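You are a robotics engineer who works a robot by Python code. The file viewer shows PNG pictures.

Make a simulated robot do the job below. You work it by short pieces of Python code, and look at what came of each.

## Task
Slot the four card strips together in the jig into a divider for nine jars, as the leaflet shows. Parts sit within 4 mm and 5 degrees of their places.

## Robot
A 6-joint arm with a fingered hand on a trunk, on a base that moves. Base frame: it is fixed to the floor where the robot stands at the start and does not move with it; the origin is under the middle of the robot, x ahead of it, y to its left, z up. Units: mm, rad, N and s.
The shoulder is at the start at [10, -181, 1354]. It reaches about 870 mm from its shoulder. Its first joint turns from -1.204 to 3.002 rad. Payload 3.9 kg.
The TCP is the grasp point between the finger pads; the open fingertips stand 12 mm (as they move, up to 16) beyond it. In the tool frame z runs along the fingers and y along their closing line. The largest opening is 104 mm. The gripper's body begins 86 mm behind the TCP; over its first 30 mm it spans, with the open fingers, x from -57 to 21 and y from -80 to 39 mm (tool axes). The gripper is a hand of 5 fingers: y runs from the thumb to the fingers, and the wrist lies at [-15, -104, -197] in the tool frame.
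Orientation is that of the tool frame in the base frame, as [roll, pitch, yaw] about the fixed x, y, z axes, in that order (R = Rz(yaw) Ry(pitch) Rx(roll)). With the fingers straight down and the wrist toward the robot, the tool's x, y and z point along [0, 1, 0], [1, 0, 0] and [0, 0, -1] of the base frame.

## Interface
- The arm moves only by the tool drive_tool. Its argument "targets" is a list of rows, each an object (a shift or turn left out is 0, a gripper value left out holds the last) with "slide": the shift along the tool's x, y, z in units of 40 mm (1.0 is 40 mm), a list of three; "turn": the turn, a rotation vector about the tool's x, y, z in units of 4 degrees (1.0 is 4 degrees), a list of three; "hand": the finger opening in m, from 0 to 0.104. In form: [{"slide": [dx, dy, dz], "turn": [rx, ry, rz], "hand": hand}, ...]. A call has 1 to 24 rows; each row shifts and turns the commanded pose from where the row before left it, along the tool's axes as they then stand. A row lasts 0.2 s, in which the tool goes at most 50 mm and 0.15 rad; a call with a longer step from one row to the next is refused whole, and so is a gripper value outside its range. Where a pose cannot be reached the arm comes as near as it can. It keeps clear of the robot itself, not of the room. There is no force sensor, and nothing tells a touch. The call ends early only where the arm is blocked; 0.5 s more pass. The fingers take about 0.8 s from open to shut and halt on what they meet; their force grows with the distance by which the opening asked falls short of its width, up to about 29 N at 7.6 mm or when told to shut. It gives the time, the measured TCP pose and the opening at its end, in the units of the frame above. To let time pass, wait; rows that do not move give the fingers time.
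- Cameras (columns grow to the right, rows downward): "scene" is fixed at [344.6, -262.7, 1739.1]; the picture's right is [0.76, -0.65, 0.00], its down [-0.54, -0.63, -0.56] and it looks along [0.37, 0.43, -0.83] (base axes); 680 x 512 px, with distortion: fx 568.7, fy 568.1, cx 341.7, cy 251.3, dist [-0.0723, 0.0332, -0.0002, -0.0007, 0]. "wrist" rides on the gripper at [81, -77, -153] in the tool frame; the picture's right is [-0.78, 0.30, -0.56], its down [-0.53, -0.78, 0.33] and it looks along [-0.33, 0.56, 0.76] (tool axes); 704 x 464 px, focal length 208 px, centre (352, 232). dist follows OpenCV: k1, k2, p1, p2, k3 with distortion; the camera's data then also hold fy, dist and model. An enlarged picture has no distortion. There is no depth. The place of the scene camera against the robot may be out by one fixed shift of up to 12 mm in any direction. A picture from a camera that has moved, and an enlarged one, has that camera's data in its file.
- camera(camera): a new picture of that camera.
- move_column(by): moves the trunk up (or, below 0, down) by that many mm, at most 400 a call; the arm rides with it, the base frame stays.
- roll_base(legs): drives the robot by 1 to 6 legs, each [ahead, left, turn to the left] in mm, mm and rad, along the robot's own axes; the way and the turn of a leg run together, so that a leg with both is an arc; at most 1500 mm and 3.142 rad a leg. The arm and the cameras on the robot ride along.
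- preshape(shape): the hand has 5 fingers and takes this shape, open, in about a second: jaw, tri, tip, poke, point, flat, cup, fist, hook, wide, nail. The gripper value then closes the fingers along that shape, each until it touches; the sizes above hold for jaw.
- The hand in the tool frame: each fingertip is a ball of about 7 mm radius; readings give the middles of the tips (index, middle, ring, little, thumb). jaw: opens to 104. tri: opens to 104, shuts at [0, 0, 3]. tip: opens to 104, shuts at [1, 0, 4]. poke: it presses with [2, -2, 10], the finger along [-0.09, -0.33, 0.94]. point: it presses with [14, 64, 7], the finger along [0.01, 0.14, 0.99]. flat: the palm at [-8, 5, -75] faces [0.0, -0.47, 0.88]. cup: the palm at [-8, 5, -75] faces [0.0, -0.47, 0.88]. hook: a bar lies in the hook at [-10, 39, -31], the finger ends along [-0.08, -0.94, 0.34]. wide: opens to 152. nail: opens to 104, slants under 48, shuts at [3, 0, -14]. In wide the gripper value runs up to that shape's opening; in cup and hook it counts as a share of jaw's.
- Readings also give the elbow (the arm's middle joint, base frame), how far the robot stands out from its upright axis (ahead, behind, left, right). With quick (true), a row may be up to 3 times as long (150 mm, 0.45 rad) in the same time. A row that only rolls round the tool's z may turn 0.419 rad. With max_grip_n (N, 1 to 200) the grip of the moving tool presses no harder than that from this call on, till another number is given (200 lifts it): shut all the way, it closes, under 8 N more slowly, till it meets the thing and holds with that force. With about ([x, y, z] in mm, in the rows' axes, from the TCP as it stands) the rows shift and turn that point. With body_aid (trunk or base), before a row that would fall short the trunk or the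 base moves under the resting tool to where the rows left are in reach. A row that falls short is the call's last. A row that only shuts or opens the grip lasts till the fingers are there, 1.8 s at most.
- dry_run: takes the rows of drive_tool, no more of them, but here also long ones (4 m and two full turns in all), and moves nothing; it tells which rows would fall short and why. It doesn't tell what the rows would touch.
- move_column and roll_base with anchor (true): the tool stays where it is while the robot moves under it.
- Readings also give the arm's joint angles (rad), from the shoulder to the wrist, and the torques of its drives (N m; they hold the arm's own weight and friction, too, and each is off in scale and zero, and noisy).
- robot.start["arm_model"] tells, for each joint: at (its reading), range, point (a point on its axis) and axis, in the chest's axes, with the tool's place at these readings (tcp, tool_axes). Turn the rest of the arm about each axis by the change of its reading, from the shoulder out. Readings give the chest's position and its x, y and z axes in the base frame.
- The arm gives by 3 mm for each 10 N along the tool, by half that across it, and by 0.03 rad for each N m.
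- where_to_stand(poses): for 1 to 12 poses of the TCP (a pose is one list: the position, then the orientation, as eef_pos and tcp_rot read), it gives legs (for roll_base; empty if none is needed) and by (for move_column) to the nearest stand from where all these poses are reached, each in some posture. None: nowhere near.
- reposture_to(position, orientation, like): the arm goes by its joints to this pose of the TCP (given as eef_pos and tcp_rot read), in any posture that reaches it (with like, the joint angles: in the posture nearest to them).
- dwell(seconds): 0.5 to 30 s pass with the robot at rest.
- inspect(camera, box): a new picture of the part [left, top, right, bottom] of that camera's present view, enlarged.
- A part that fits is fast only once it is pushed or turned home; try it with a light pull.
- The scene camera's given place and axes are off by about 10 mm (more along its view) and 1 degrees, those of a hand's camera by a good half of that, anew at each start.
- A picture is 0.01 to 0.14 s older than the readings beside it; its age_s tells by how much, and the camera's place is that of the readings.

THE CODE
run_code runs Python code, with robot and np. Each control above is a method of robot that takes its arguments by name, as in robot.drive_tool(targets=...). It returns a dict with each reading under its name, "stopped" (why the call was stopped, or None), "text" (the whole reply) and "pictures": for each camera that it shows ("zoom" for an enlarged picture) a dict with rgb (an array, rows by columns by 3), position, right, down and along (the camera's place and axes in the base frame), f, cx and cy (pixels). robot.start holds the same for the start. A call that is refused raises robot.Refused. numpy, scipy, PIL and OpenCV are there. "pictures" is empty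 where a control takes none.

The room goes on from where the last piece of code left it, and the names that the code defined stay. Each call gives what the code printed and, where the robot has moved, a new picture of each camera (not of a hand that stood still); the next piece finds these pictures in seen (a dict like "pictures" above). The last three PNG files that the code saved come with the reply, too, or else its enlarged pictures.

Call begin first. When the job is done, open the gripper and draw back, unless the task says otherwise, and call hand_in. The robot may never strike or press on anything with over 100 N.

Request:
begin()

```text
The code runs in /workdir/runs/start0.
t: 0.0
eef_pos: [474.3, -186.2, 1163.7]
tcp_rot: [-3.14, -0.002, 1.573]
finger_gap: 103.5
shape: jaw
fingertips: [[6.9, 57.7, 3.0], [-11.1, 59.4, 4.0], [-27.9, 59.3, 0.6], [-42.7, 56.7, -19.3], [0.0, -58.9, 1.2]]
joint angles: [0.611, 0.372, 0.0, 2.07, -2.733, 1.998, -2.951]
joint torques: [10.03, 4.48, 0.37, 4.03, 0.43, -1.11, 0.04]
elbow: [211.6, -300.2, 1118.9]
trunk travel left (down, up): [-457.0, 0.0]
robot x, y, heading: [-1.2, -0.8, -0.002]
stands out: [550.0, 284.0, 284.0, 369.0]
chest position: [-28.8, -4.5, 1352.9]
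chest axes: [[1.0, 0.0, -0.001], [0.0, 1.0, 0.0025], [0.001, -0.0025, 1.0]]
at 0 s; pictures: scene, wrist
```

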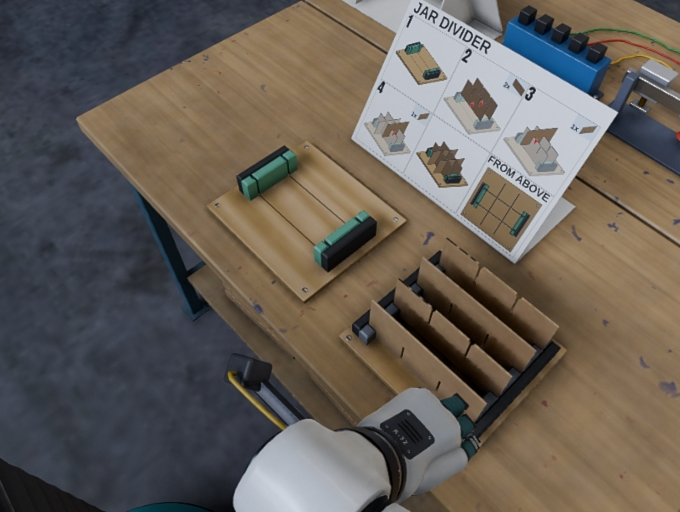

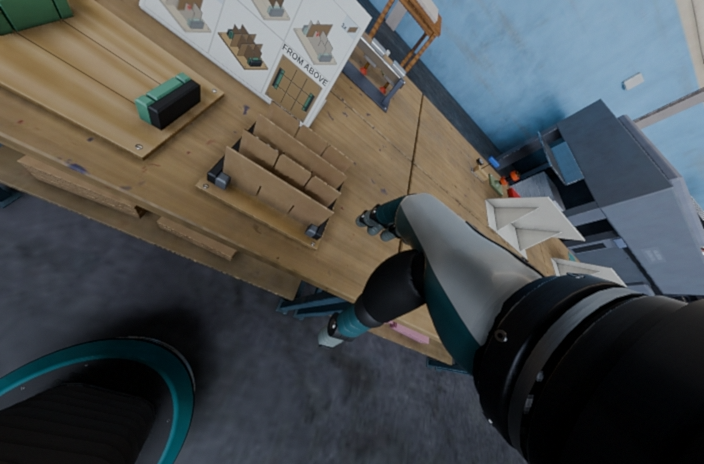

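```python
print(robot.start.keys())
print(robot.start['arm_model'])
for k,v in robot.start['pictures'].items():
    print(k,{a:b for a,b in v.items() if a!='rgb'})
r=robot.inspect(camera='scene',box=[340,0,630,270])
print(r['text'])
r=robot.inspect(camera='scene',box=[190,130,420,310])
r=robot.inspect(camera='scene',box=[330,225,580,450])
```

```text
dict_keys(['stopped', 'text', 't', 'eef_pos', 'tcp_rot', 'finger_gap', 'shape', 'fingertips', 'joint angles', 'joint torques', 'elbow', 'trunk travel left (down, up)', 'robot x, y, heading', 'stands out', 'chest position', 'chest axes', 'pictures', 'arm_model'])
{'at': [0.61156, 0.37158, 0.0, 2.06926, -2.73266, 1.9991, -2.95083], 'range': [[-1.15192, 2.96706], [-0.40143, 2.56563], [0.0, 0.0], [0.03491, 2.51327], [-2.86234, 2.86234], [-2.00713, 2.00713], [-3.00197, 3.00197]], 'point': [[38.7, -108.2, 1.3], [38.7, -177.9, 1.5], [91.9, -214.1, -74.1], [240.4, -298.6, -233.3], [311.0, -291.1, -160.8], [397.0, -194.3, 11.0], [430.1, -194.5, -32.9]], 'axis': [[0.0, -1.0, 0.0025], [-0.8182, -0.0014, -0.5749], [0.0, 0.0, 0.0], [-0.2087, -0.931, 0.2994], [0.4625, 0.1758, 0.869], [-0.1512, 0.9814, -0.1181], [0.6027, -0.0032, -0.798]], 'slides': [False, False, False, False, False, False, False], 'tcp': [501.6, -180.1, -186.2], 'tool_axes': [[0.0001, 1.0, -0.0039], [1.0, -0.0001, 0.0011], [0.0011, -0.0039, -1.0]]}
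scene {'position': array([ 344.6, -262.7, 1739.1]), 'right': array([ 0.7602, -0.6497,  0.    ]), 'down': array([-0.5361, -0.6273, -0.5649]), 'along': array([ 0.367 ,  0.4294, -0.8252]), 'f': 568.7, 'cx': 341.7, 'cy': 251.3, 'fy': 568.1, 'dist': array([-0.0723,  0.0332, -0.0002, -0.0007,  0.    ]), 'model': 'radial', 'age_s': 0.049}
wrist {'position': array([ 397.2, -105.8, 1315.7]), 'right': array([ 0.298 , -0.7769,  0.5546]), 'down': array([-0.7767, -0.5351, -0.3322]), 'along': array([ 0.5548, -0.3318, -0.7629]), 'f': 208.4, 'cx': 352.0, 'cy': 232.0, 'age_s': 0.027}
1.85 times; it has an f, cx and cy of its own
at 0 s; pictures: 002_zoom.png, 003_zoom.png, 004_zoom.png
```

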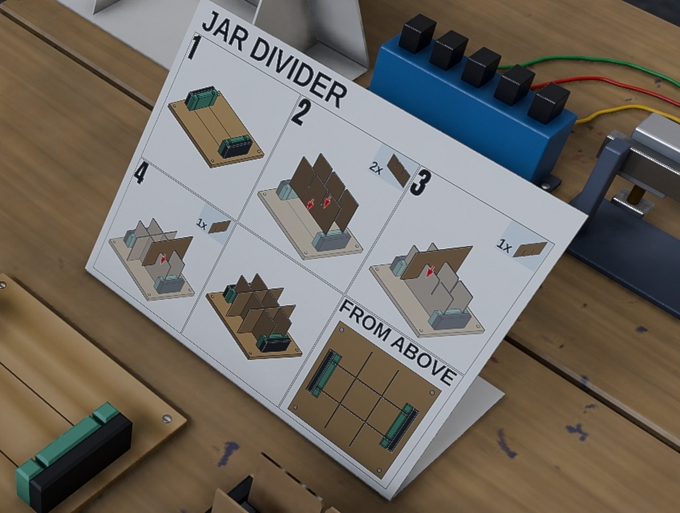

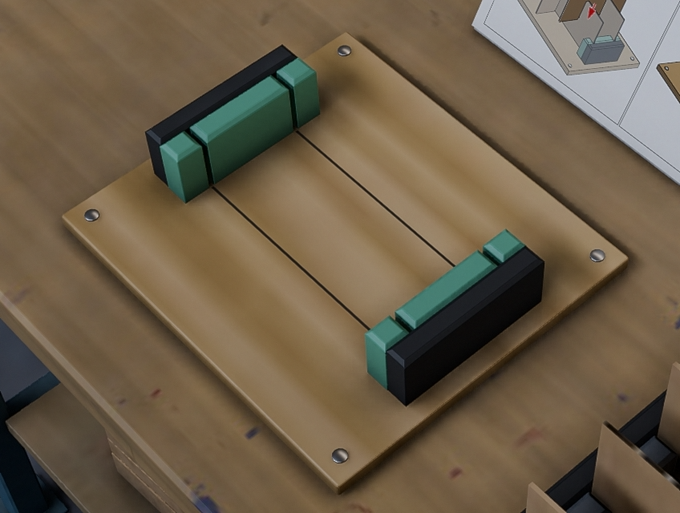

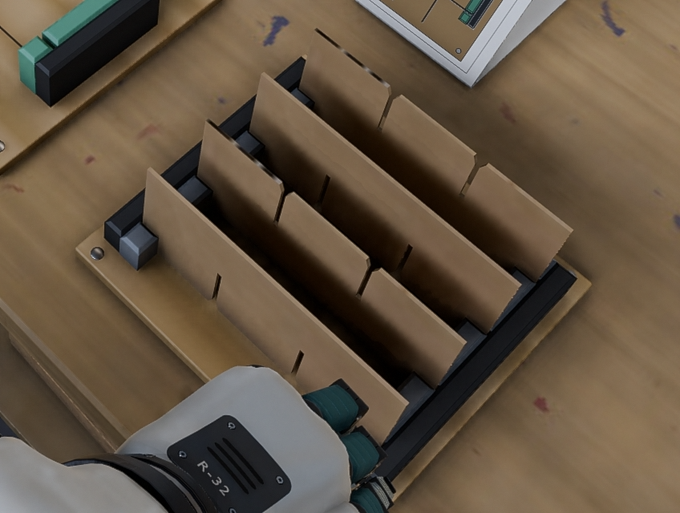

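```python
r=robot.inspect(camera='scene',box=[430,45,545,145])
r=robot.inspect(camera='scene',box=[490,85,605,190])
r=robot.inspect(camera='scene',box=[355,85,480,195])
```

```text
at 0 s; pictures: 005_zoom.png, 006_zoom.png, 007_zoom.png
```

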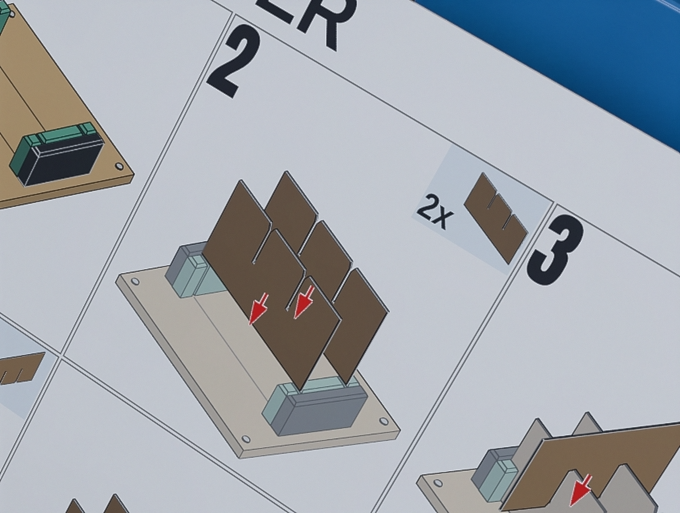

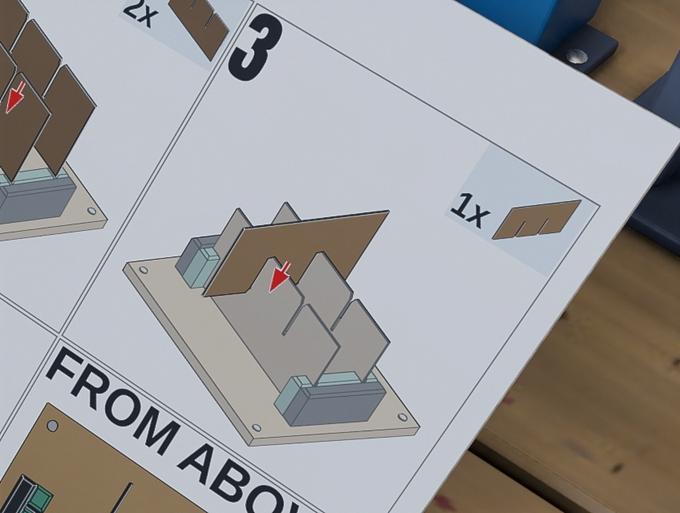

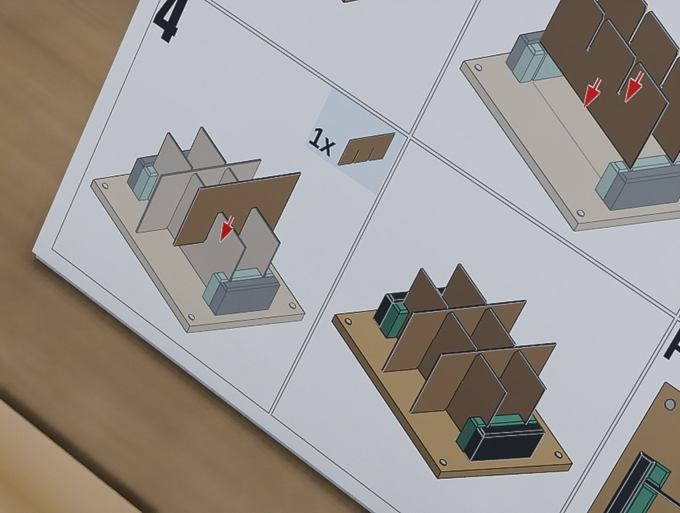

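```python
r=robot.inspect(camera='scene',box=[450,155,560,260])
r=robot.inspect(camera='scene',box=[360,230,480,330])
r=robot.inspect(camera='scene',box=[450,280,570,400])
```

```text
at 0 s; pictures: 008_zoom.png, 009_zoom.png, 010_zoom.png
```

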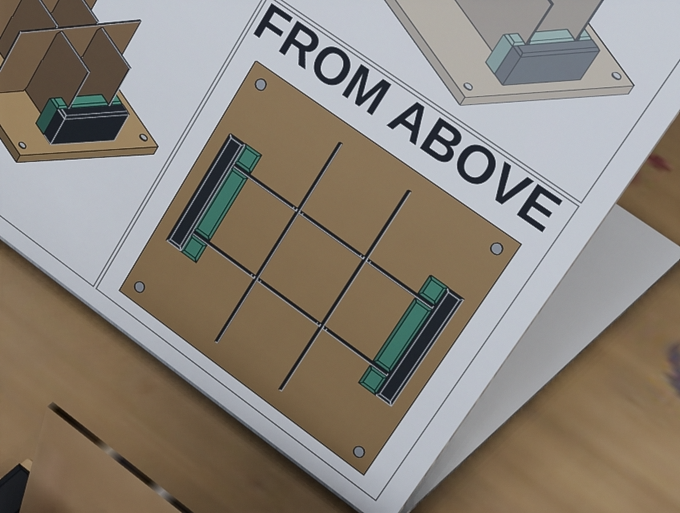

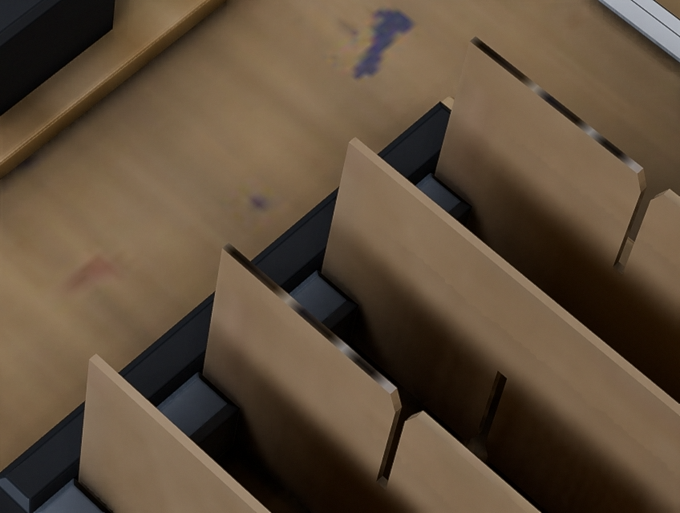

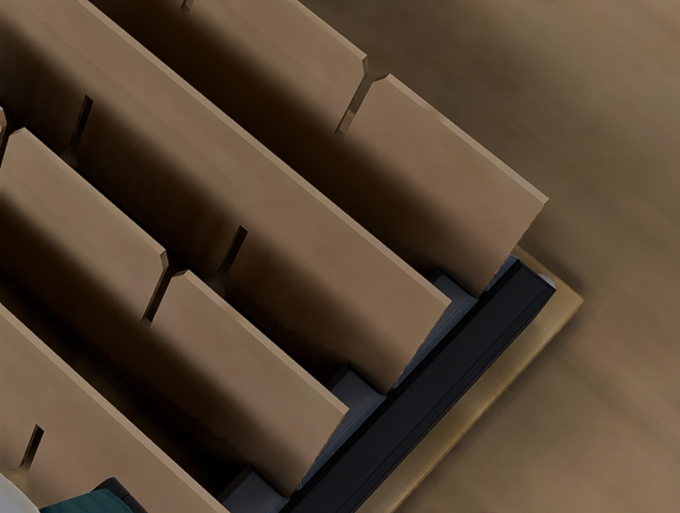

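```python
import cv2, pickle, os
from scipy.spatial.transform import Rotation as Rot
from scipy.optimize import least_squares
from PIL import Image
np.set_printoptions(precision=2,suppress=True,linewidth=150)
def camR(p): return np.array([p['right'],p['down'],p['along']]).T
def ray(p,uv):
    uv=np.array(uv,float).reshape(-1,2)
    K=np.array([[p['f'],0,p['cx']],[0,p.get('fy',p['f']),p['cy']],[0,0,1]])
    d=p.get('dist',None)
    if d is None: d=np.zeros(5)
    n=cv2.undistortPoints(uv.reshape(-1,1,2),K,np.array(d,float)).reshape(-1,2)
    v=np.c_[n,np.ones(len(n))]@camR(p).T
    v/=np.linalg.norm(v,axis=1)[:,None]
    return v if len(v)>1 else v[0]
def proj(p,X):
    X=np.array(X,float).reshape(-1,3)
    c=(X-p['position'])@camR(p)
    K=np.array([[p['f'],0,p['cx']],[0,p.get('fy',p['f']),p['cy']],[0,0,1]])
    d=p.get('dist',None)
    if d is None: d=np.zeros(5)
    u,_=cv2.projectPoints(c,np.zeros(3),np.zeros(3),K,np.array(d,float))
    u=u.reshape(-1,2)
    return u if len(u)>1 else u[0]
def tri(obs):
    A=np.zeros((3,3));b=np.zeros(3)
    for p,uv in obs:
        v=ray(p,uv);M=np.eye(3)-np.outer(v,v);A+=M;b+=M@p['position']
    X=np.linalg.solve(A,b)
    e=[np.linalg.norm(np.cross(X-p['position'],ray(p,uv))) for p,uv in obs]
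    return X,np.array(e)
def onz(p,uv,z):
    v=ray(p,uv);return p['position']+v*(z-p['position'][2])/v[2]
S0=robot.start['pictures']['scene'];W0=robot.start['pictures']['wrist']
for a,b in [((305,289),(140,146)),((395,220),(212,92)),((349,338),(206,185)),((373,301),(227,147))]:
    print(tri([(S0,a),(W0,b)]))
r=robot.inspect(camera='wrist',box=[180,100,370,260])
print({a:b for a,b in r['pictures']['zoom'].items() if a!='rgb'}, r['pictures']['zoom']['rgb'].shape)
r=robot.inspect(camera='wrist',box=[0,0,240,170])
r=robot.inspect(camera='wrist',box=[300,170,480,360])
```

```text
(array([675.16, 231.93, 734.42]), array([5.71, 5.71]))
(array([906.39, 217.28, 785.93]), array([3.54, 3.54]))
(array([634.02,  51.52, 834.29]), array([8.31, 8.31]))
(array([677.91,  43.18, 929.96]), array([6.94, 6.94]))
{'position': array([ 397.2, -105.8, 1315.7]), 'right': array([ 0.3 , -0.78,  0.55]), 'down': array([-0.78, -0.54, -0.33]), 'along': array([ 0.55, -0.33, -0.76]), 'f': 604.3, 'cx': 575.3, 'cy': 382.8, 'age_s': 0.027} (464, 704, 3)
at 0 s; pictures: 011_zoom.png, 012_zoom.png, 013_zoom.png
```

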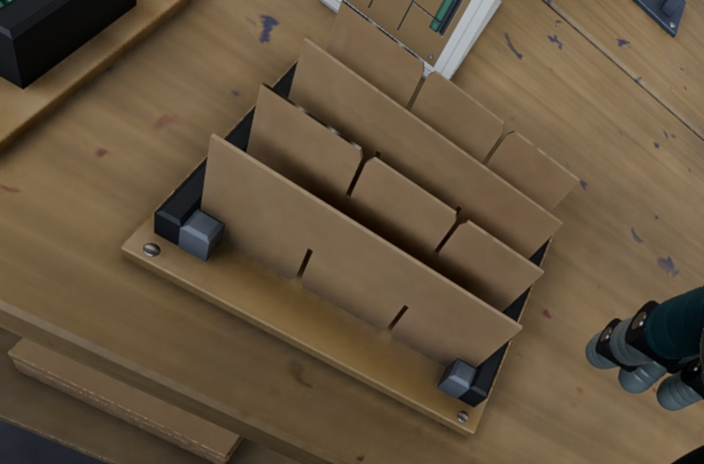

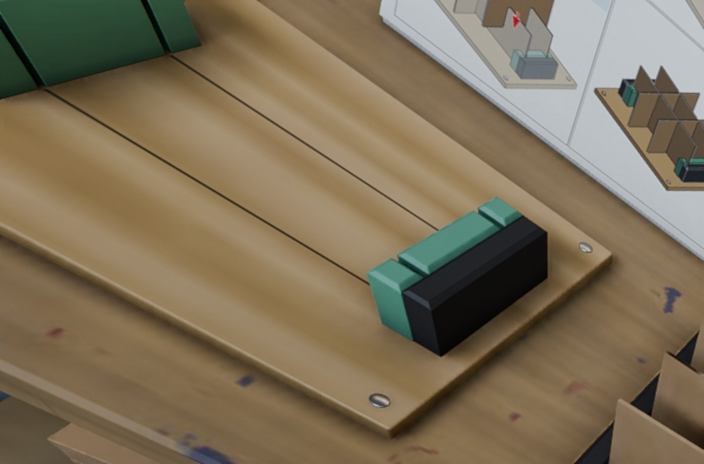

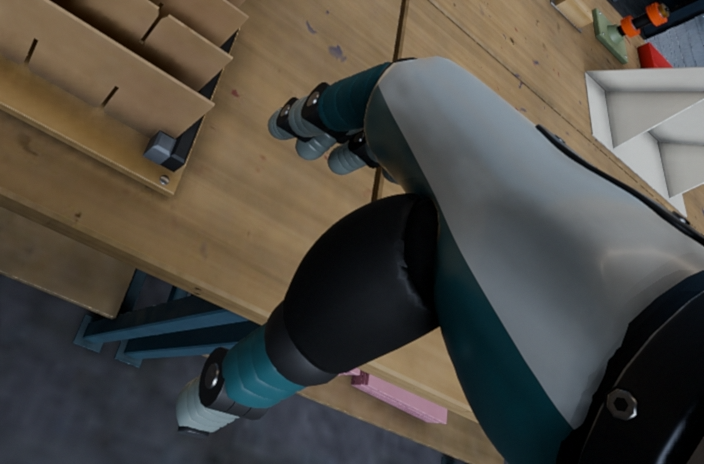

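```python
ST={'r':robot.start}
def pose(r=None):
    r=r or ST['r']
    return np.array(r['eef_pos'],float),Rot.from_euler('xyz',r['tcp_rot']).as_matrix()
def Rdown(yaw_deg=0,tilt=0,roll=0):
    R0=np.array([[0,1,0],[1,0,0],[0,0,-1.]]).T
    return Rot.from_euler('z',yaw_deg,degrees=True).as_matrix()@R0@Rot.from_euler('x',tilt,degrees=True).as_matrix()@Rot.from_euler('y',roll,degrees=True).as_matrix()
def rows_to(p0,R0,p1,R1,step=30,astep=6,hand=None,n=None):
    rv=Rot.from_matrix(R0.T@R1).as_rotvec()
    if n is None:
        n=max(1,int(np.ceil(np.linalg.norm(p1-p0)/step)),int(np.ceil(np.degrees(np.linalg.norm(rv))/astep)))
    rows=[];R=R0.copy()
    for i in range(n):
        row={'slide':list(R.T@(p1-p0)/n/40),'turn':list(np.degrees(rv)/n/4)}
        if hand is not None: row['hand']=hand
        rows.append(row);R=R@Rot.from_rotvec(rv/n).as_matrix()
    return rows
def drive(rows,**kw):
    for i in range(0,len(rows),24):
        r=robot.drive_tool(targets=rows[i:i+24],**kw);ST['r']=r
        if r['stopped']: print('STOPPED',r['stopped']);break
    return r
def goto(p1,R1=None,step=30,astep=6,hand=None,verbose=True,**kw):
    p0,R0=pose();p1=np.array(p1,float)
    if R1 is None:R1=R0
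    r=drive(rows_to(p0,R0,p1,R1,step,astep,hand),**kw)
    p,R=pose()
    if verbose: print('at',p,'err',p-p1,'rot err deg',np.degrees(Rot.from_matrix(R@R1.T).as_rotvec()),'gap',r['finger_gap'])
    return r
p0,R0=pose()
print(robot.dry_run(targets=rows_to(p0,R0,np.array([500,120,1164.]),Rdown(30),n=10))['text'])
r=goto([500,120,1164],Rdown(30))
print(r['text'])
```

```text
would fall short: row 2, 3, 4, 5, 6, 7, 8, 9, 10 (row 2: joint 5, 6 at its end (1 is at the shoulder); short by 32.0 mm and 0.052 rad; no clear posture reaches the last pose from here; it does with the base 0.0 mm ahead and 200.0 to the left; with body_aid the robot looks for a place from which the rows are in reach)
fingertips at the last pose, as now bent (base frame): [[546.0, 156.0, 1163.0], [556.0, 141.0, 1162.0], [564.0, 127.0, 1166.0], [570.0, 113.0, 1185.0], [448.0, 92.0, 1164.0]]
at [ 475.9 -159.2 1164.3] err [ -24.1 -279.2    0.3] rot err deg [  0.67  -0.02 -27.35] gap 103.5
t: 1.5
eef_pos: [475.9, -159.2, 1164.3]
tcp_rot: [3.138, -0.011, 1.617]
finger_gap: 103.5
shape: jaw
fingertips: [[6.9, 57.7, 3.0], [-11.1, 59.4, 4.0], [-27.9, 59.3, 0.6], [-42.7, 56.7, -19.3], [0.0, -58.9, 1.2]]
joint angles: [0.614, 0.271, 0.0, 2.075, -2.803, 2.016, -3.012]
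joint torques: [10.16, 3.24, -0.02, 3.53, 0.4, -1.0, 0.05]
elbow: [219.8, -270.4, 1112.8]
out of reach, approached as far as the arm can: row 2 (row 2: joint 5, 6 at its end (1 is at the shoulder); short by 29.0 mm and 0.052 rad)
joints allow a turn about the tool's z of: [0.0, 0.0]
trunk travel left (down, up): [-457.0, 0.0]
robot x, y, heading: [-1.2, -0.8, -0.002]
stands out: [553.0, 284.0, 284.0, 333.0]
chest position: [-28.7, -4.2, 1352.9]
chest axes: [[1.0, 0.0, -0.0011], [0.0, 1.0, 0.0023], [0.0011, -0.0023, 1.0]]
at 1 s; pictures: scene, wrist
```

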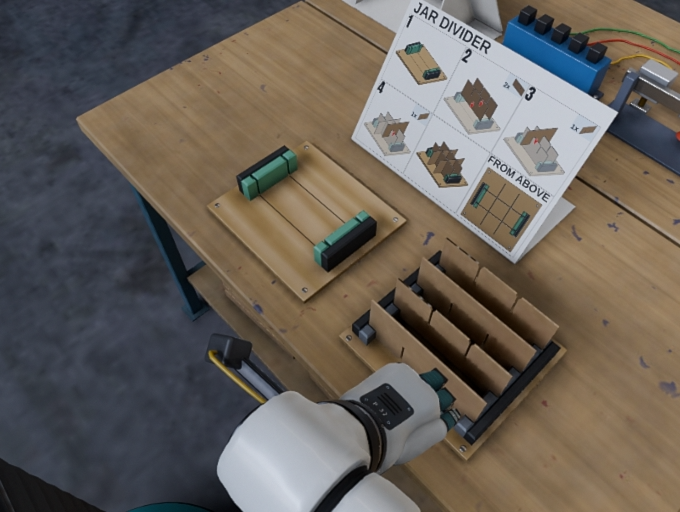

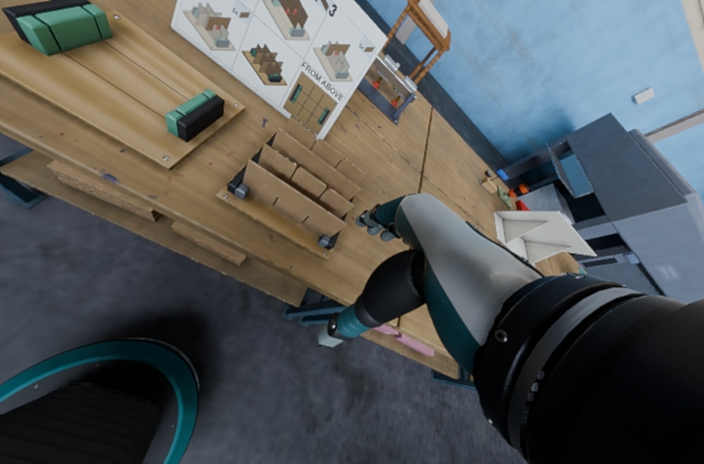

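```python
AM=robot.start['arm_model']
q0=np.array(AM['at']);PT=np.array(AM['point']);AX=np.array(AM['axis']);RG=np.array(AM['range'])
T0p=np.array(AM['tcp']);T0R=np.array(AM['tool_axes']).T
ACT=[0,1,3,4,5,6]
def fk(q,all=False):
    R=np.eye(3);t=np.zeros(3);pts=[]
    for i in range(7):
        pts.append(R@PT[i]+t)
        if i==2: continue
        Ri=Rot.from_rotvec(AX[i]/np.linalg.norm(AX[i])*(q[i]-q0[i])).as_matrix()
        t=R@(PT[i]-Ri@PT[i])+t;R=R@Ri
    if all: return R@T0p+t,R@T0R,np.array(pts)
    return R@T0p+t,R@T0R
def ik(p,R,qi):
    def f(x):
        q=np.zeros(7);q[ACT]=x
        a,b=fk(q)
        return np.r_[(a-p),200*Rot.from_matrix(b@R.T).as_rotvec()]
    x0=np.clip(np.array(qi)[ACT],RG[ACT,0]+1e-3,RG[ACT,1]-1e-3)
    s=least_squares(f,x0,bounds=(RG[ACT,0],RG[ACT,1]),max_nfev=40)
    q=np.zeros(7);q[ACT]=s.x
    return q,np.linalg.norm(s.fun)
def margin(q): return np.min(np.minimum(q-RG[:,0],RG[:,1]-q)[ACT])
r=ST['r'];print(fk(r['joint angles'])[0]+r['chest position'],r['eef_pos'])
# table height estimate assuming planar features
for z in (780,800,820,840,860):
    print(z,[onz(S0,u,z)[:2] for u in [(217,205),(306,146),(395,220),(305,289),(349,338),(462,449)]])
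    print('   ',[onz(W0,u,z)[:2] for u in [(212,92),(140,146),(206,185)]])
qa=np.array([0.6,0.37,0,1.5,0.4,-1.5,0.2])
for yaw in (0,90):
  for dz in (-450,-350):
    print('yaw',yaw,'dz',dz)
    for x in (400,500,600):
        s=''
        for y in (-400,-300,-200,-100,0,100,200):
            q,e=ik(np.array([x,y,dz]),Rdown(yaw),qa)
            s+=' %5.2f'%margin(q) if e<1 else '   -- '
        print(x,s)
```

```text
[ 475.3 -156.7 1166.2] [475.9, -159.2, 1164.3]
780 [array([644.5 , 505.12]), array([902.3 , 518.77]), array([909.74, 224.11]), array([658.47, 215.  ]), array([654.8 ,  79.38]), array([ 663.95, -197.77])]
    [array([911.81, 216.91]), array([654.77, 200.02]), array([656.56,  59.99])]
800 [array([638.25, 489.11]), array([890.67, 502.48]), array([897.96, 213.96]), array([651.92, 205.04]), array([648.33,  72.25]), array([ 657.29, -199.13])]
    [array([892.59, 204.86]), array([645.16, 188.6 ]), array([646.88,  53.8 ])]
820 [array([631.99, 473.1 ]), array([879.04, 486.18]), array([886.17, 203.81]), array([645.38, 195.08]), array([641.86,  65.12]), array([ 650.63, -200.48])]
    [array([873.38, 192.81]), array([635.54, 177.18]), array([637.19,  47.61])]
840 [array([625.74, 457.09]), array([867.41, 469.89]), array([874.39, 193.66]), array([638.83, 185.12]), array([635.39,  57.98]), array([ 643.97, -201.84])]
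    [array([854.17, 180.77]), array([625.93, 165.77]), array([627.51,  41.42])]
860 [array([619.49, 441.08]), array([855.78, 453.59]), array([862.6 , 183.51]), array([632.29, 175.16]), array([628.92,  50.85]), array([ 637.32, -203.19])]
    [array([834.96, 168.72]), array([616.31, 154.35]), array([617.83,  35.23])]
yaw 0 dz -450
400   0.55  0.41  0.27   --    --    --    -- 
500   0.85  0.66  0.31   --    --    --    -- 
600   0.79  0.58  0.34  0.11   --    --    -- 
yaw 0 dz -350
400    --   0.17  0.17   --    --    --    -- 
500   0.63  0.50  0.29   --    --    --    -- 
600   0.68  0.59  0.33  0.06   --    --    -- 
yaw 90 dz -450
400   0.30  0.29  0.17  0.07   --    --    -- 
500   0.21  0.20  0.18  0.18  0.10   --    -- 
600    --    --   0.44  0.36  0.19   --    -- 
yaw 90 dz -350
400   0.29  0.27  0.06   --    --    --    -- 
500   0.03  0.04   --    --   0.00   --    -- 
600    --   0.18  0.13  0.17  0.17  0.00   --
at 1 s; pictures: none, as the robot has not moved
```

```python
import time
AXn=[a/np.linalg.norm(a) if np.linalg.norm(a)>0 else a for a in AX]
def rod(a,t):
    K=np.array([[0,-a[2],a[1]],[a[2],0,-a[0]],[-a[1],a[0],0]])
    return np.eye(3)+np.sin(t)*K+(1-np.cos(t))*K@K
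def fkj(q):
    R=np.eye(3);t=np.zeros(3);P=[];A=[]
    for i in ACT:
        P.append(R@PT[i]+t);A.append(R@AXn[i])
        Ri=rod(AXn[i],q[i]-q0[i]);t=R@(PT[i]-Ri@PT[i])+t;R=R@Ri
    p=R@T0p+t;P=np.array(P);A=np.array(A)
    return p,R@T0R,np.r_[np.cross(A,p-P).T,200*A.T]
def ikf(p,R,qi,it=25):
    q=np.array(qi,float)
    for k in range(it):
        a,b,J=fkj(q);M=R@b.T
        e=np.r_[p-a,200*cv2.Rodrigues(M)[0].ravel()]
        n=np.linalg.norm(e)
        if n<0.2:break
        d=J.T@np.linalg.solve(J@J.T+100*np.eye(6),e)
        m=np.abs(d).max()
        if m>0.5:d*=0.5/m
        q[ACT]+=d
    return q,n
def evalstand(bx,by,h,cz,poses,qa):
    Rb=rod([0,0,1],h);c=np.array([bx,by,cz])+Rb@np.array([-28,-4,0])
    ms=[];qs=[]
    for p,R in poses:
        q,e=ikf(Rb.T@(np.array(p)-c),Rb.T@R,qa)
        m=min(margin(q),q[3]-0.35,abs(q[5])) if e<1 else -1
        ms.append(m);qs.append(q)
        if m<0.0:break
    return min(ms),qs
def mkposes(y2):
    return [([840,-70,900],Rdown(0)),([770,370,900],Rdown(y2)),([730,335,1020],Rdown(0)),([770,370,1020],Rdown(y2)),([770,300,1020],Rdown(y2)),([690,-70,1020],Rdown(0)),([840,-70,1020],Rdown(0)),([730,335,900],Rdown(0))]
t=time.time()
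for y2 in (90,-90):
    res=[]
    for bx in (180,240):
      for by in (200,300,400,500,600):
        for h in (-0.3,0,0.3,0.6,0.9):
          for cz in (1353,1250):
            m,qs=evalstand(bx,by,h,cz,mkposes(y2),qa);res.append((round(m,2),bx,by,h,cz))
    res.sort(reverse=True);print(y2,res[:10],time.time()-t)
```

```text
90 [(np.float64(-0.0), 240, 500, 0.3, 1250), (np.float64(-0.0), 180, 300, 0.3, 1353), (np.float64(-0.01), 180, 400, 0.3, 1250), (np.float64(-0.02), 240, 300, 0, 1250), (np.float64(-0.04), 240, 200, 0.6, 1353), (np.float64(-0.04), 180, 300, 0.3, 1250), (np.float64(-0.04), 180, 200, 0.3, 1353), (np.float64(-0.08), 240, 400, 0.3, 1250), (np.float64(-0.09), 240, 400, -0.3, 1250), (np.float64(-0.09), 240, 200, 0, 1353)] 1.0430197715759277
-90 [(np.float64(-0.01), 240, 300, 0.3, 1353), (np.float64(-0.02), 240, 400, 0.3, 1250), (np.float64(-0.03), 240, 500, 0.6, 1353), (np.float64(-0.04), 240, 500, 0.3, 1250), (np.float64(-0.05), 240, 400, 0.3, 1353), (np.float64(-0.06), 240, 300, 0.3, 1250), (np.float64(-0.11), 240, 400, 0, 1353), (np.float64(-0.11), 240, 200, 0.6, 1353), (np.float64(-0.11), 180, 300, 0.6, 1353), (np.float64(-0.13), 180, 300, 0.3, 1250)] 2.001424789428711
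at 1 s; pictures: none, as the robot has not moved
```

```python
c=np.array(ST['r']['chest position'])
for p in ([500,-300,1100],[550,-300,1100],[550,-350,1100],[600,-300,1100],[550,-250,1100]):
    q,e=ikf(np.array(p)-c,Rdown(0),qa);print(p,q,e,margin(q))
    q,e=ikf(np.array(p)-c,Rdown(0),ST['r']['joint angles']);print('   ',q,e,margin(q))
```

```text
[500, -300, 1100] [ 0.44  0.32  0.    2.01  0.32 -1.78  0.14] 0.006058022370296001 0.22582752532684758
    [ 0.45  0.73  0.    1.8  -2.43  1.55 -2.99] 0.03983883054604969 0.013986890160262888
[550, -300, 1100] [ 0.57  0.25  0.    1.79  0.25 -1.71  0.06] 0.0026980068922180045 0.29407223280136474
    [ 0.58  0.6   0.    1.62 -2.55  1.54 -3.11] 0.11547016687762428 -0.11247564025885737
[550, -350, 1100] [ 0.56  0.41  0.    1.75  0.41 -1.65  0.07] 0.08803746737142973 0.35531011220714204
    [ 0.58  0.71  0.    1.52 -2.43  1.46 -3.18] 0.0008361046478257918 -0.17305691507176535
[600, -300, 1100] [ 0.7   0.2   0.    1.55  0.2  -1.62 -0.  ] 0.0006301250170910654 0.3920345694139009
    [ 0.72  0.49  0.    1.4  -2.65  1.49 -3.22] 0.0009586089911718065 -0.2171774701065372
[550, -250, 1100] [ 0.58  0.07  0.    1.81  0.08 -1.75  0.02] 0.02763876807960033 0.26147474625128253
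    [ 0.59  0.46  0.    1.69 -2.68  1.62 -3.08] 0.015762502106240413 -0.08254038378228845
at 1 s; pictures: none, as the robot has not moved
```

```python
def eul(R): return list(Rot.from_matrix(R).as_euler('xyz'))
p=np.array([520,-330,1140.]);q,e=ikf(p-c,Rdown(0),qa);print(q)
r=robot.reposture_to(position=list(p),orientation=eul(Rdown(0)),like=list(q));ST['r']=r
print(r['text'])
```

```text
[ 0.56  0.41  0.    1.93  0.43 -1.81  0.15]
t: 9.4
eef_pos: [519.4, -328.5, 1140.1]
tcp_rot: [3.139, 0.001, 1.567]
finger_gap: 104.0
shape: jaw
fingertips: [[6.9, 57.7, 3.0], [-11.1, 59.4, 4.0], [-27.9, 59.3, 0.6], [-42.7, 56.7, -19.3], [0.0, -58.9, 1.2]]
joint angles: [0.567, 0.4, 0.0, 1.937, 0.407, -1.827, 0.141]
joint torques: [10.03, 8.43, 0.03, 5.1, -0.51, 1.08, 0.18]
elbow: [199.7, -310.1, 1111.1]
trunk travel left (down, up): [-457.0, 0.0]
robot x, y, heading: [-1.2, -0.8, -0.002]
stands out: [596.0, 284.0, 284.0, 392.0]
chest position: [-28.7, -4.9, 1352.9]
chest axes: [[1.0, 0.0, -0.0011], [0.0, 1.0, 0.0028], [0.0011, -0.0028, 1.0]]
at 9 s; pictures: scene, wrist
```

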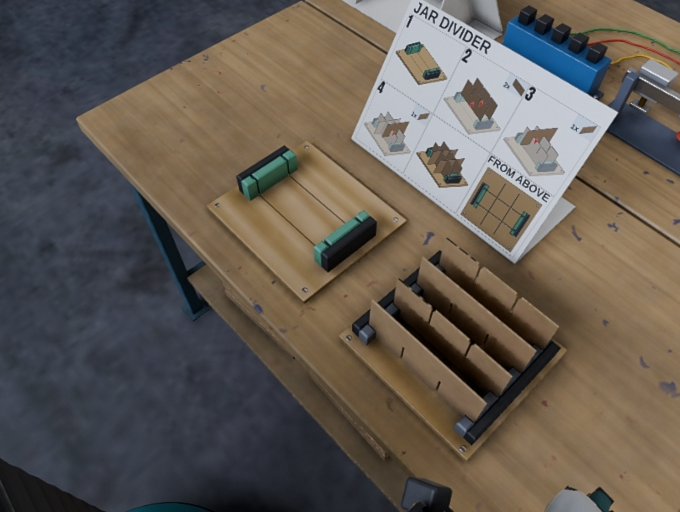

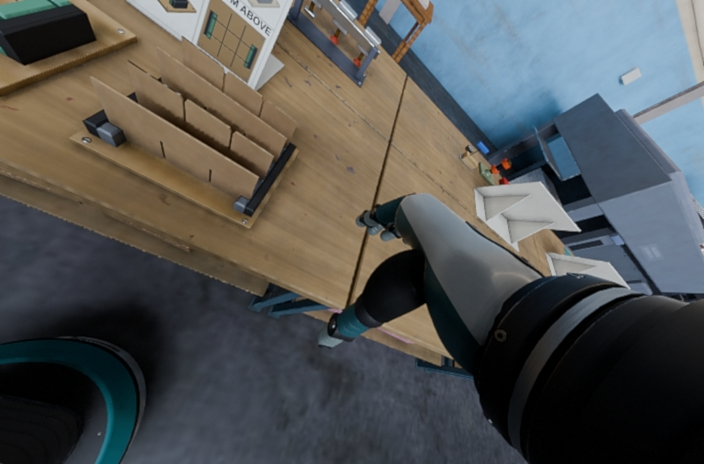

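```python
SZ={'scene':(680,512),'wrist':(704,464)}
def zoom(cam,box):
    return robot.inspect(camera=cam,box=[float(b) for b in box])['pictures']['zoom']
def zoomc(cam,u,v,k=6):
    W,H=SZ[cam];w,h=W/k,H/k
    u=min(max(u,w/2),W-w/2);v=min(max(v,h/2),H-h/2)
    return zoom(cam,[u-w/2,v-h/2,u+w/2,v+h/2])
def mosaic(cam,box,k=6):
    W,H=SZ[cam];w,h=W/k,H/k
    nx=max(1,int(np.ceil((box[2]-box[0]-w)/(w*0.9)))+1);ny=max(1,int(np.ceil((box[3]-box[1]-h)/(h*0.9)))+1)
    T=[zoomc(cam,u,v,k) for v in np.linspace(box[1]+h/2,box[3]-h/2,ny) for u in np.linspace(box[0]+w/2,box[2]-w/2,nx)]
    f=T[0]['f']
    x0=min(-t['cx']*f/t['f'] for t in T);y0=min(-t['cy']*f/t['f'] for t in T)
    x1=max((W-t['cx'])*f/t['f'] for t in T);y1=max((H-t['cy'])*f/t['f'] for t in T)
    ow,oh=int(x1-x0),int(y1-y0);acc=np.zeros((oh,ow,3),np.float32);ws=np.zeros((oh,ow),np.float32)
    wt=np.minimum.outer(np.minimum(np.arange(H),np.arange(H)[::-1]),np.minimum(np.arange(W),np.arange(W)[::-1])).astype(np.float32).clip(0,25)+1e-3
    for t in T:
        s=f/t['f'];M=np.array([[s,0,-t['cx']*s-x0],[0,s,-t['cy']*s-y0]])
        a=cv2.warpAffine(t['rgb'].astype(np.float32),M,(ow,oh),flags=cv2.INTER_CUBIC,borderMode=cv2.BORDER_REPLICATE);b=cv2.warpAffine(wt,M,(ow,oh))
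        acc+=a*b[...,None];ws+=b
    o={k_:T[0][k_] for k_ in ('position','right','down','along')}
    o.update(f=f,cx=-x0,cy=-y0,rgb=(acc/np.maximum(ws,1e-6)[...,None]).clip(0,255).astype(np.uint8),cam=cam,tcp=pose(),rd={a:b for a,b in ST['r'].items() if a not in('pictures','text')})
    return o
NS=[0]
def show(img,name=None):
    NS[0]+=1
    if isinstance(img,dict):img=img['rgb']
    fn=f'v{NS[0]:03d}_{name or ""}.png';Image.fromarray(img).save(fn);return fn
z=zoomc('scene',300,220);print({a:b for a,b in z.items() if a!='rgb'})
SJ=mosaic('scene',[195,130,420,310]);SR=mosaic('scene',[330,225,580,470])
W1=mosaic('wrist',[0,0,320,240])
show(SJ,'SJ');show(SR,'SR');show(W1,'W1');print(SJ['rgb'].shape,SR['rgb'].shape,W1['rgb'].shape)
```

```text
{'position': array([ 344.6, -262.7, 1739.1]), 'right': array([ 0.76, -0.65,  0.  ]), 'down': array([-0.54, -0.63, -0.56]), 'along': array([ 0.37,  0.43, -0.83]), 'f': 3400.7, 'cx': 590.2, 'cy': 444.6, 'age_s': 0.03}
(1078, 1347, 3) (1500, 1533, 3) (1440, 1920, 3)
at 9 s; pictures: v001_SJ.png, v002_SR.png, v003_W1.png
```

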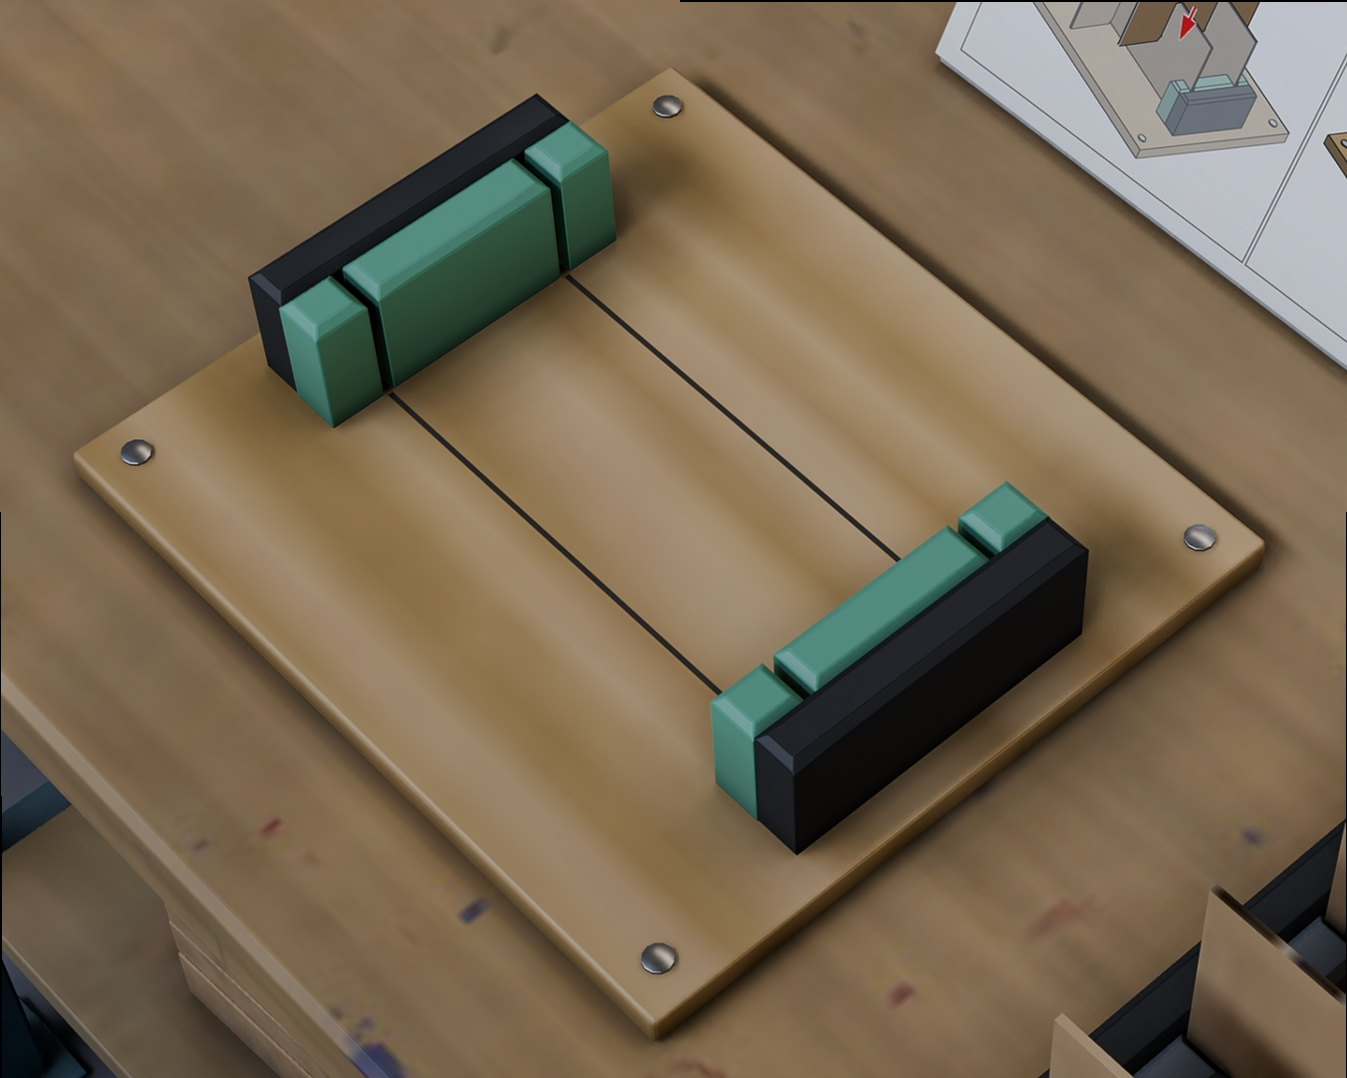

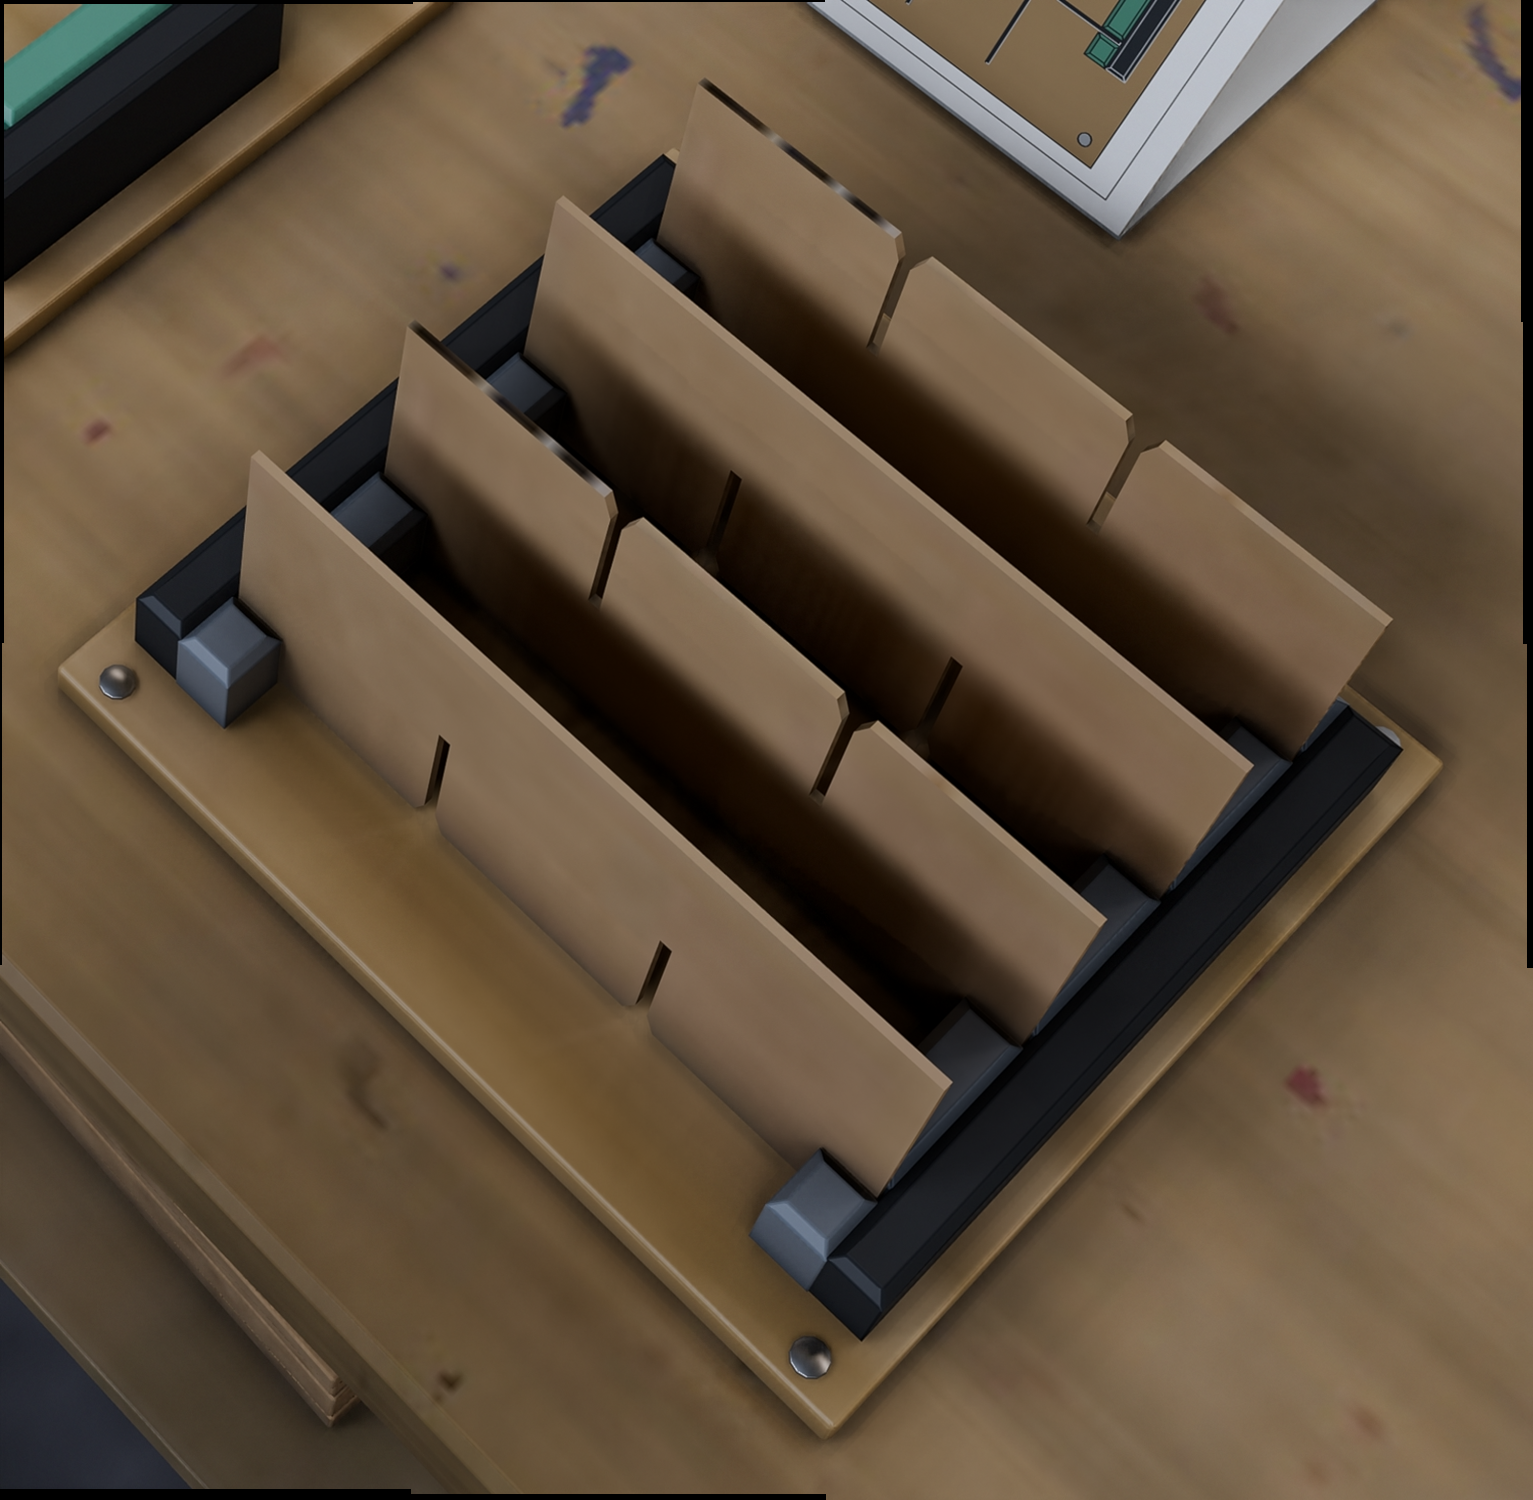

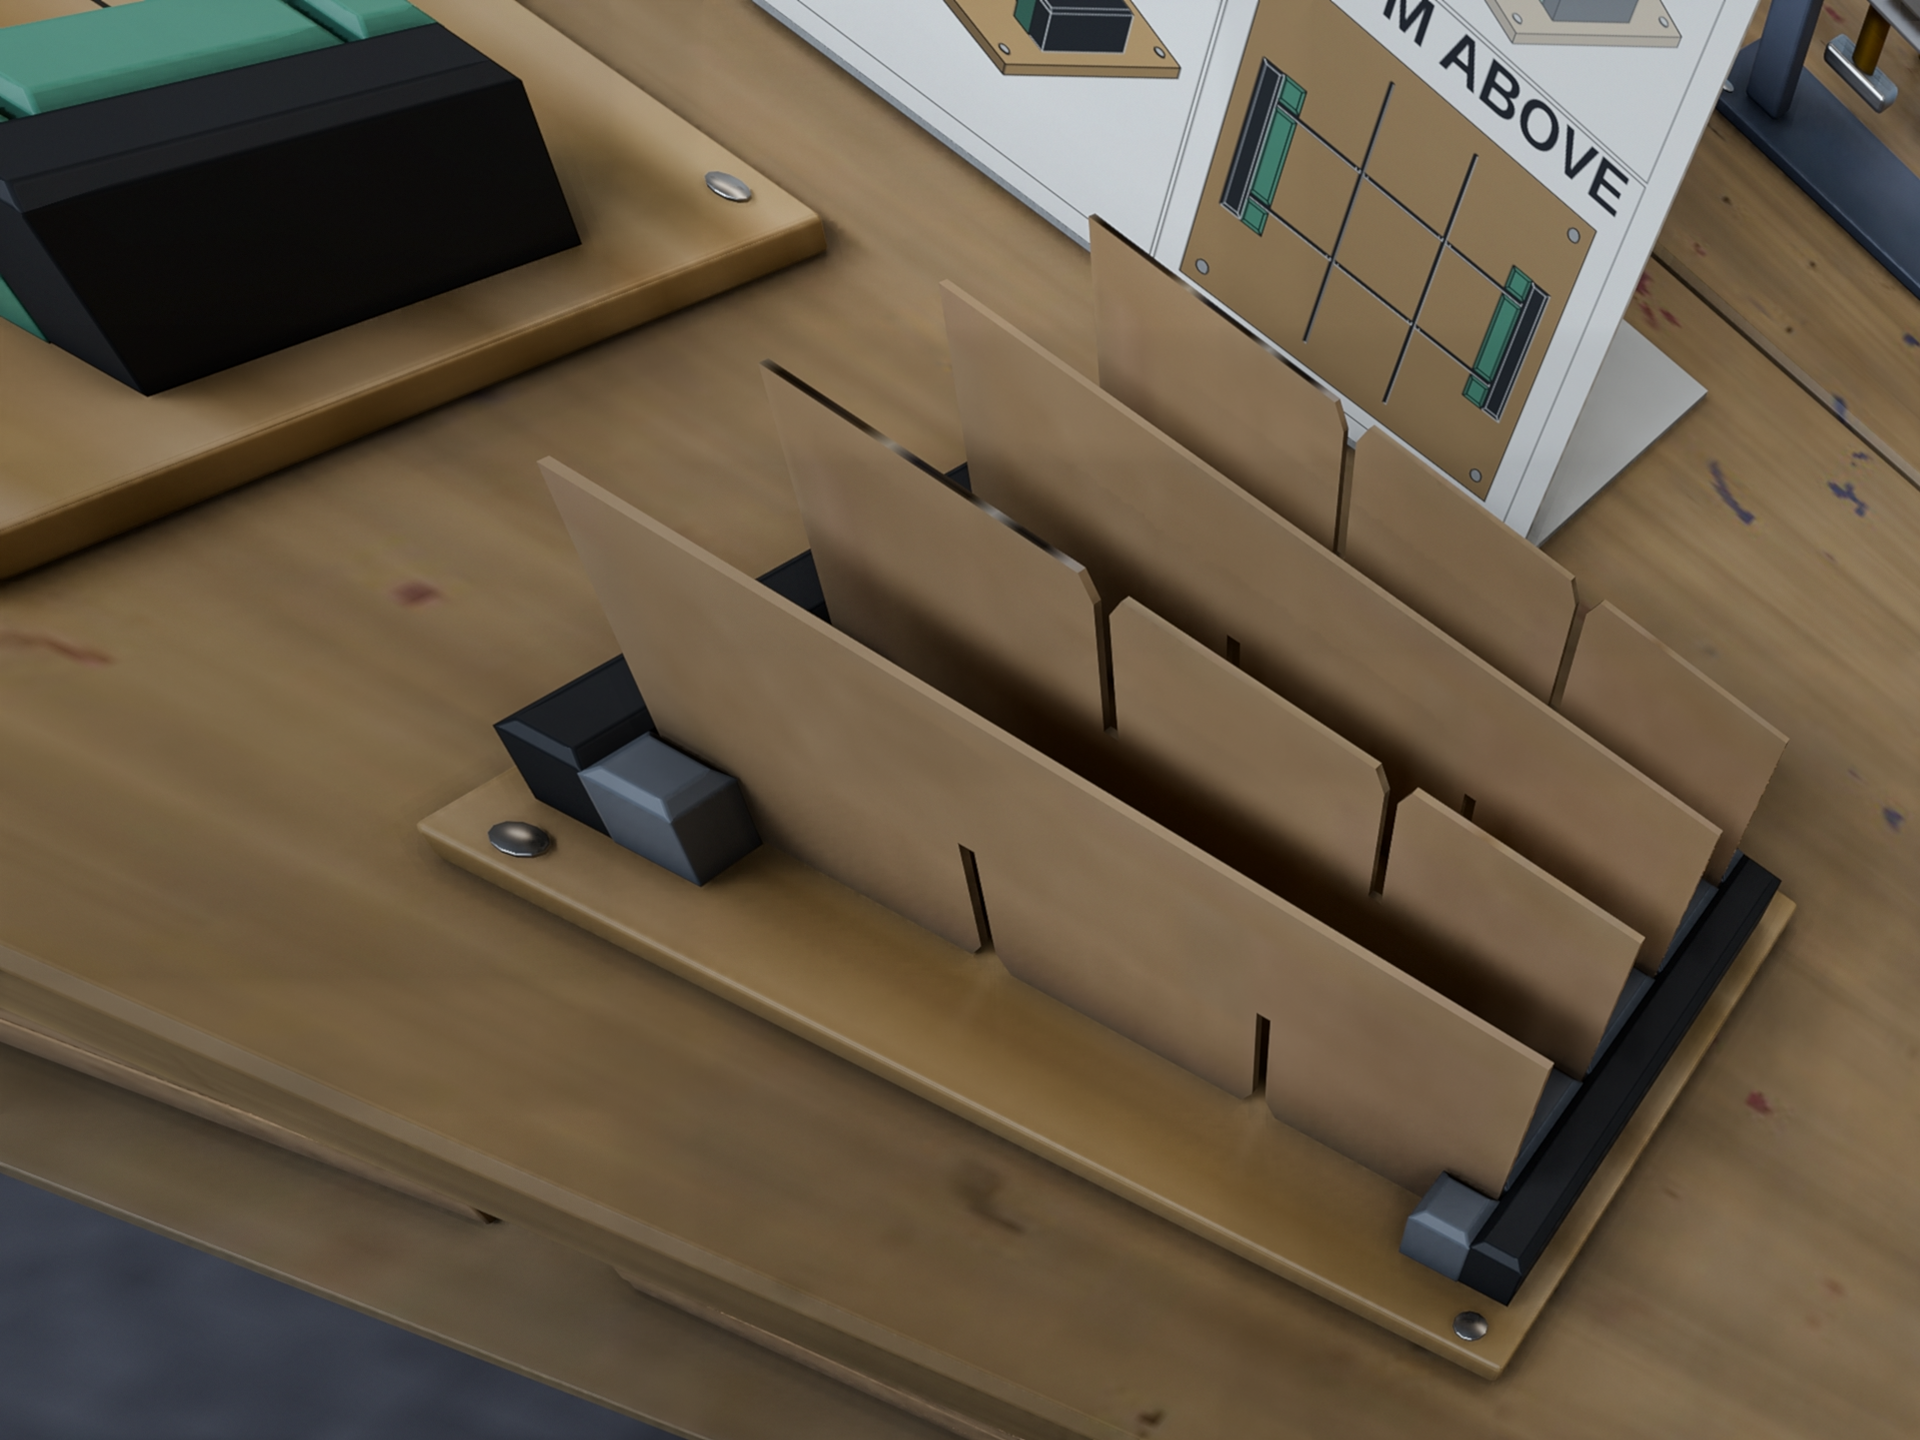

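```python
r=robot.roll_base(legs=[[120,400,0]]);ST['r']=r;print(r['text'])
```

```text
t: 12.1
eef_pos: [639.0, 66.4, 1139.1]
tcp_rot: [3.137, -0.001, 1.566]
finger_gap: 104.0
shape: jaw
fingertips: [[6.9, 57.7, 3.0], [-11.1, 59.4, 4.0], [-27.9, 59.3, 0.6], [-42.7, 56.7, -19.3], [0.0, -58.9, 1.2]]
joint angles: [0.565, 0.407, 0.0, 1.937, 0.414, -1.824, 0.145]
joint torques: [10.44, 7.08, 0.17, 4.52, -0.54, 0.92, 0.01]
elbow: [318.2, 91.8, 1112.2]
trunk travel left (down, up): [-457.0, 0.0]
robot x, y, heading: [121.8, 401.0, 0.002]
stands out: [595.0, 287.0, 284.0, 396.0]
chest position: [91.7, 393.3, 1353.5]
chest axes: [[1.0, -0.0003, -0.0005], [0.0003, 1.0, 0.0051], [0.0005, -0.0051, 1.0]]
at 12 s; pictures: scene, wrist
```

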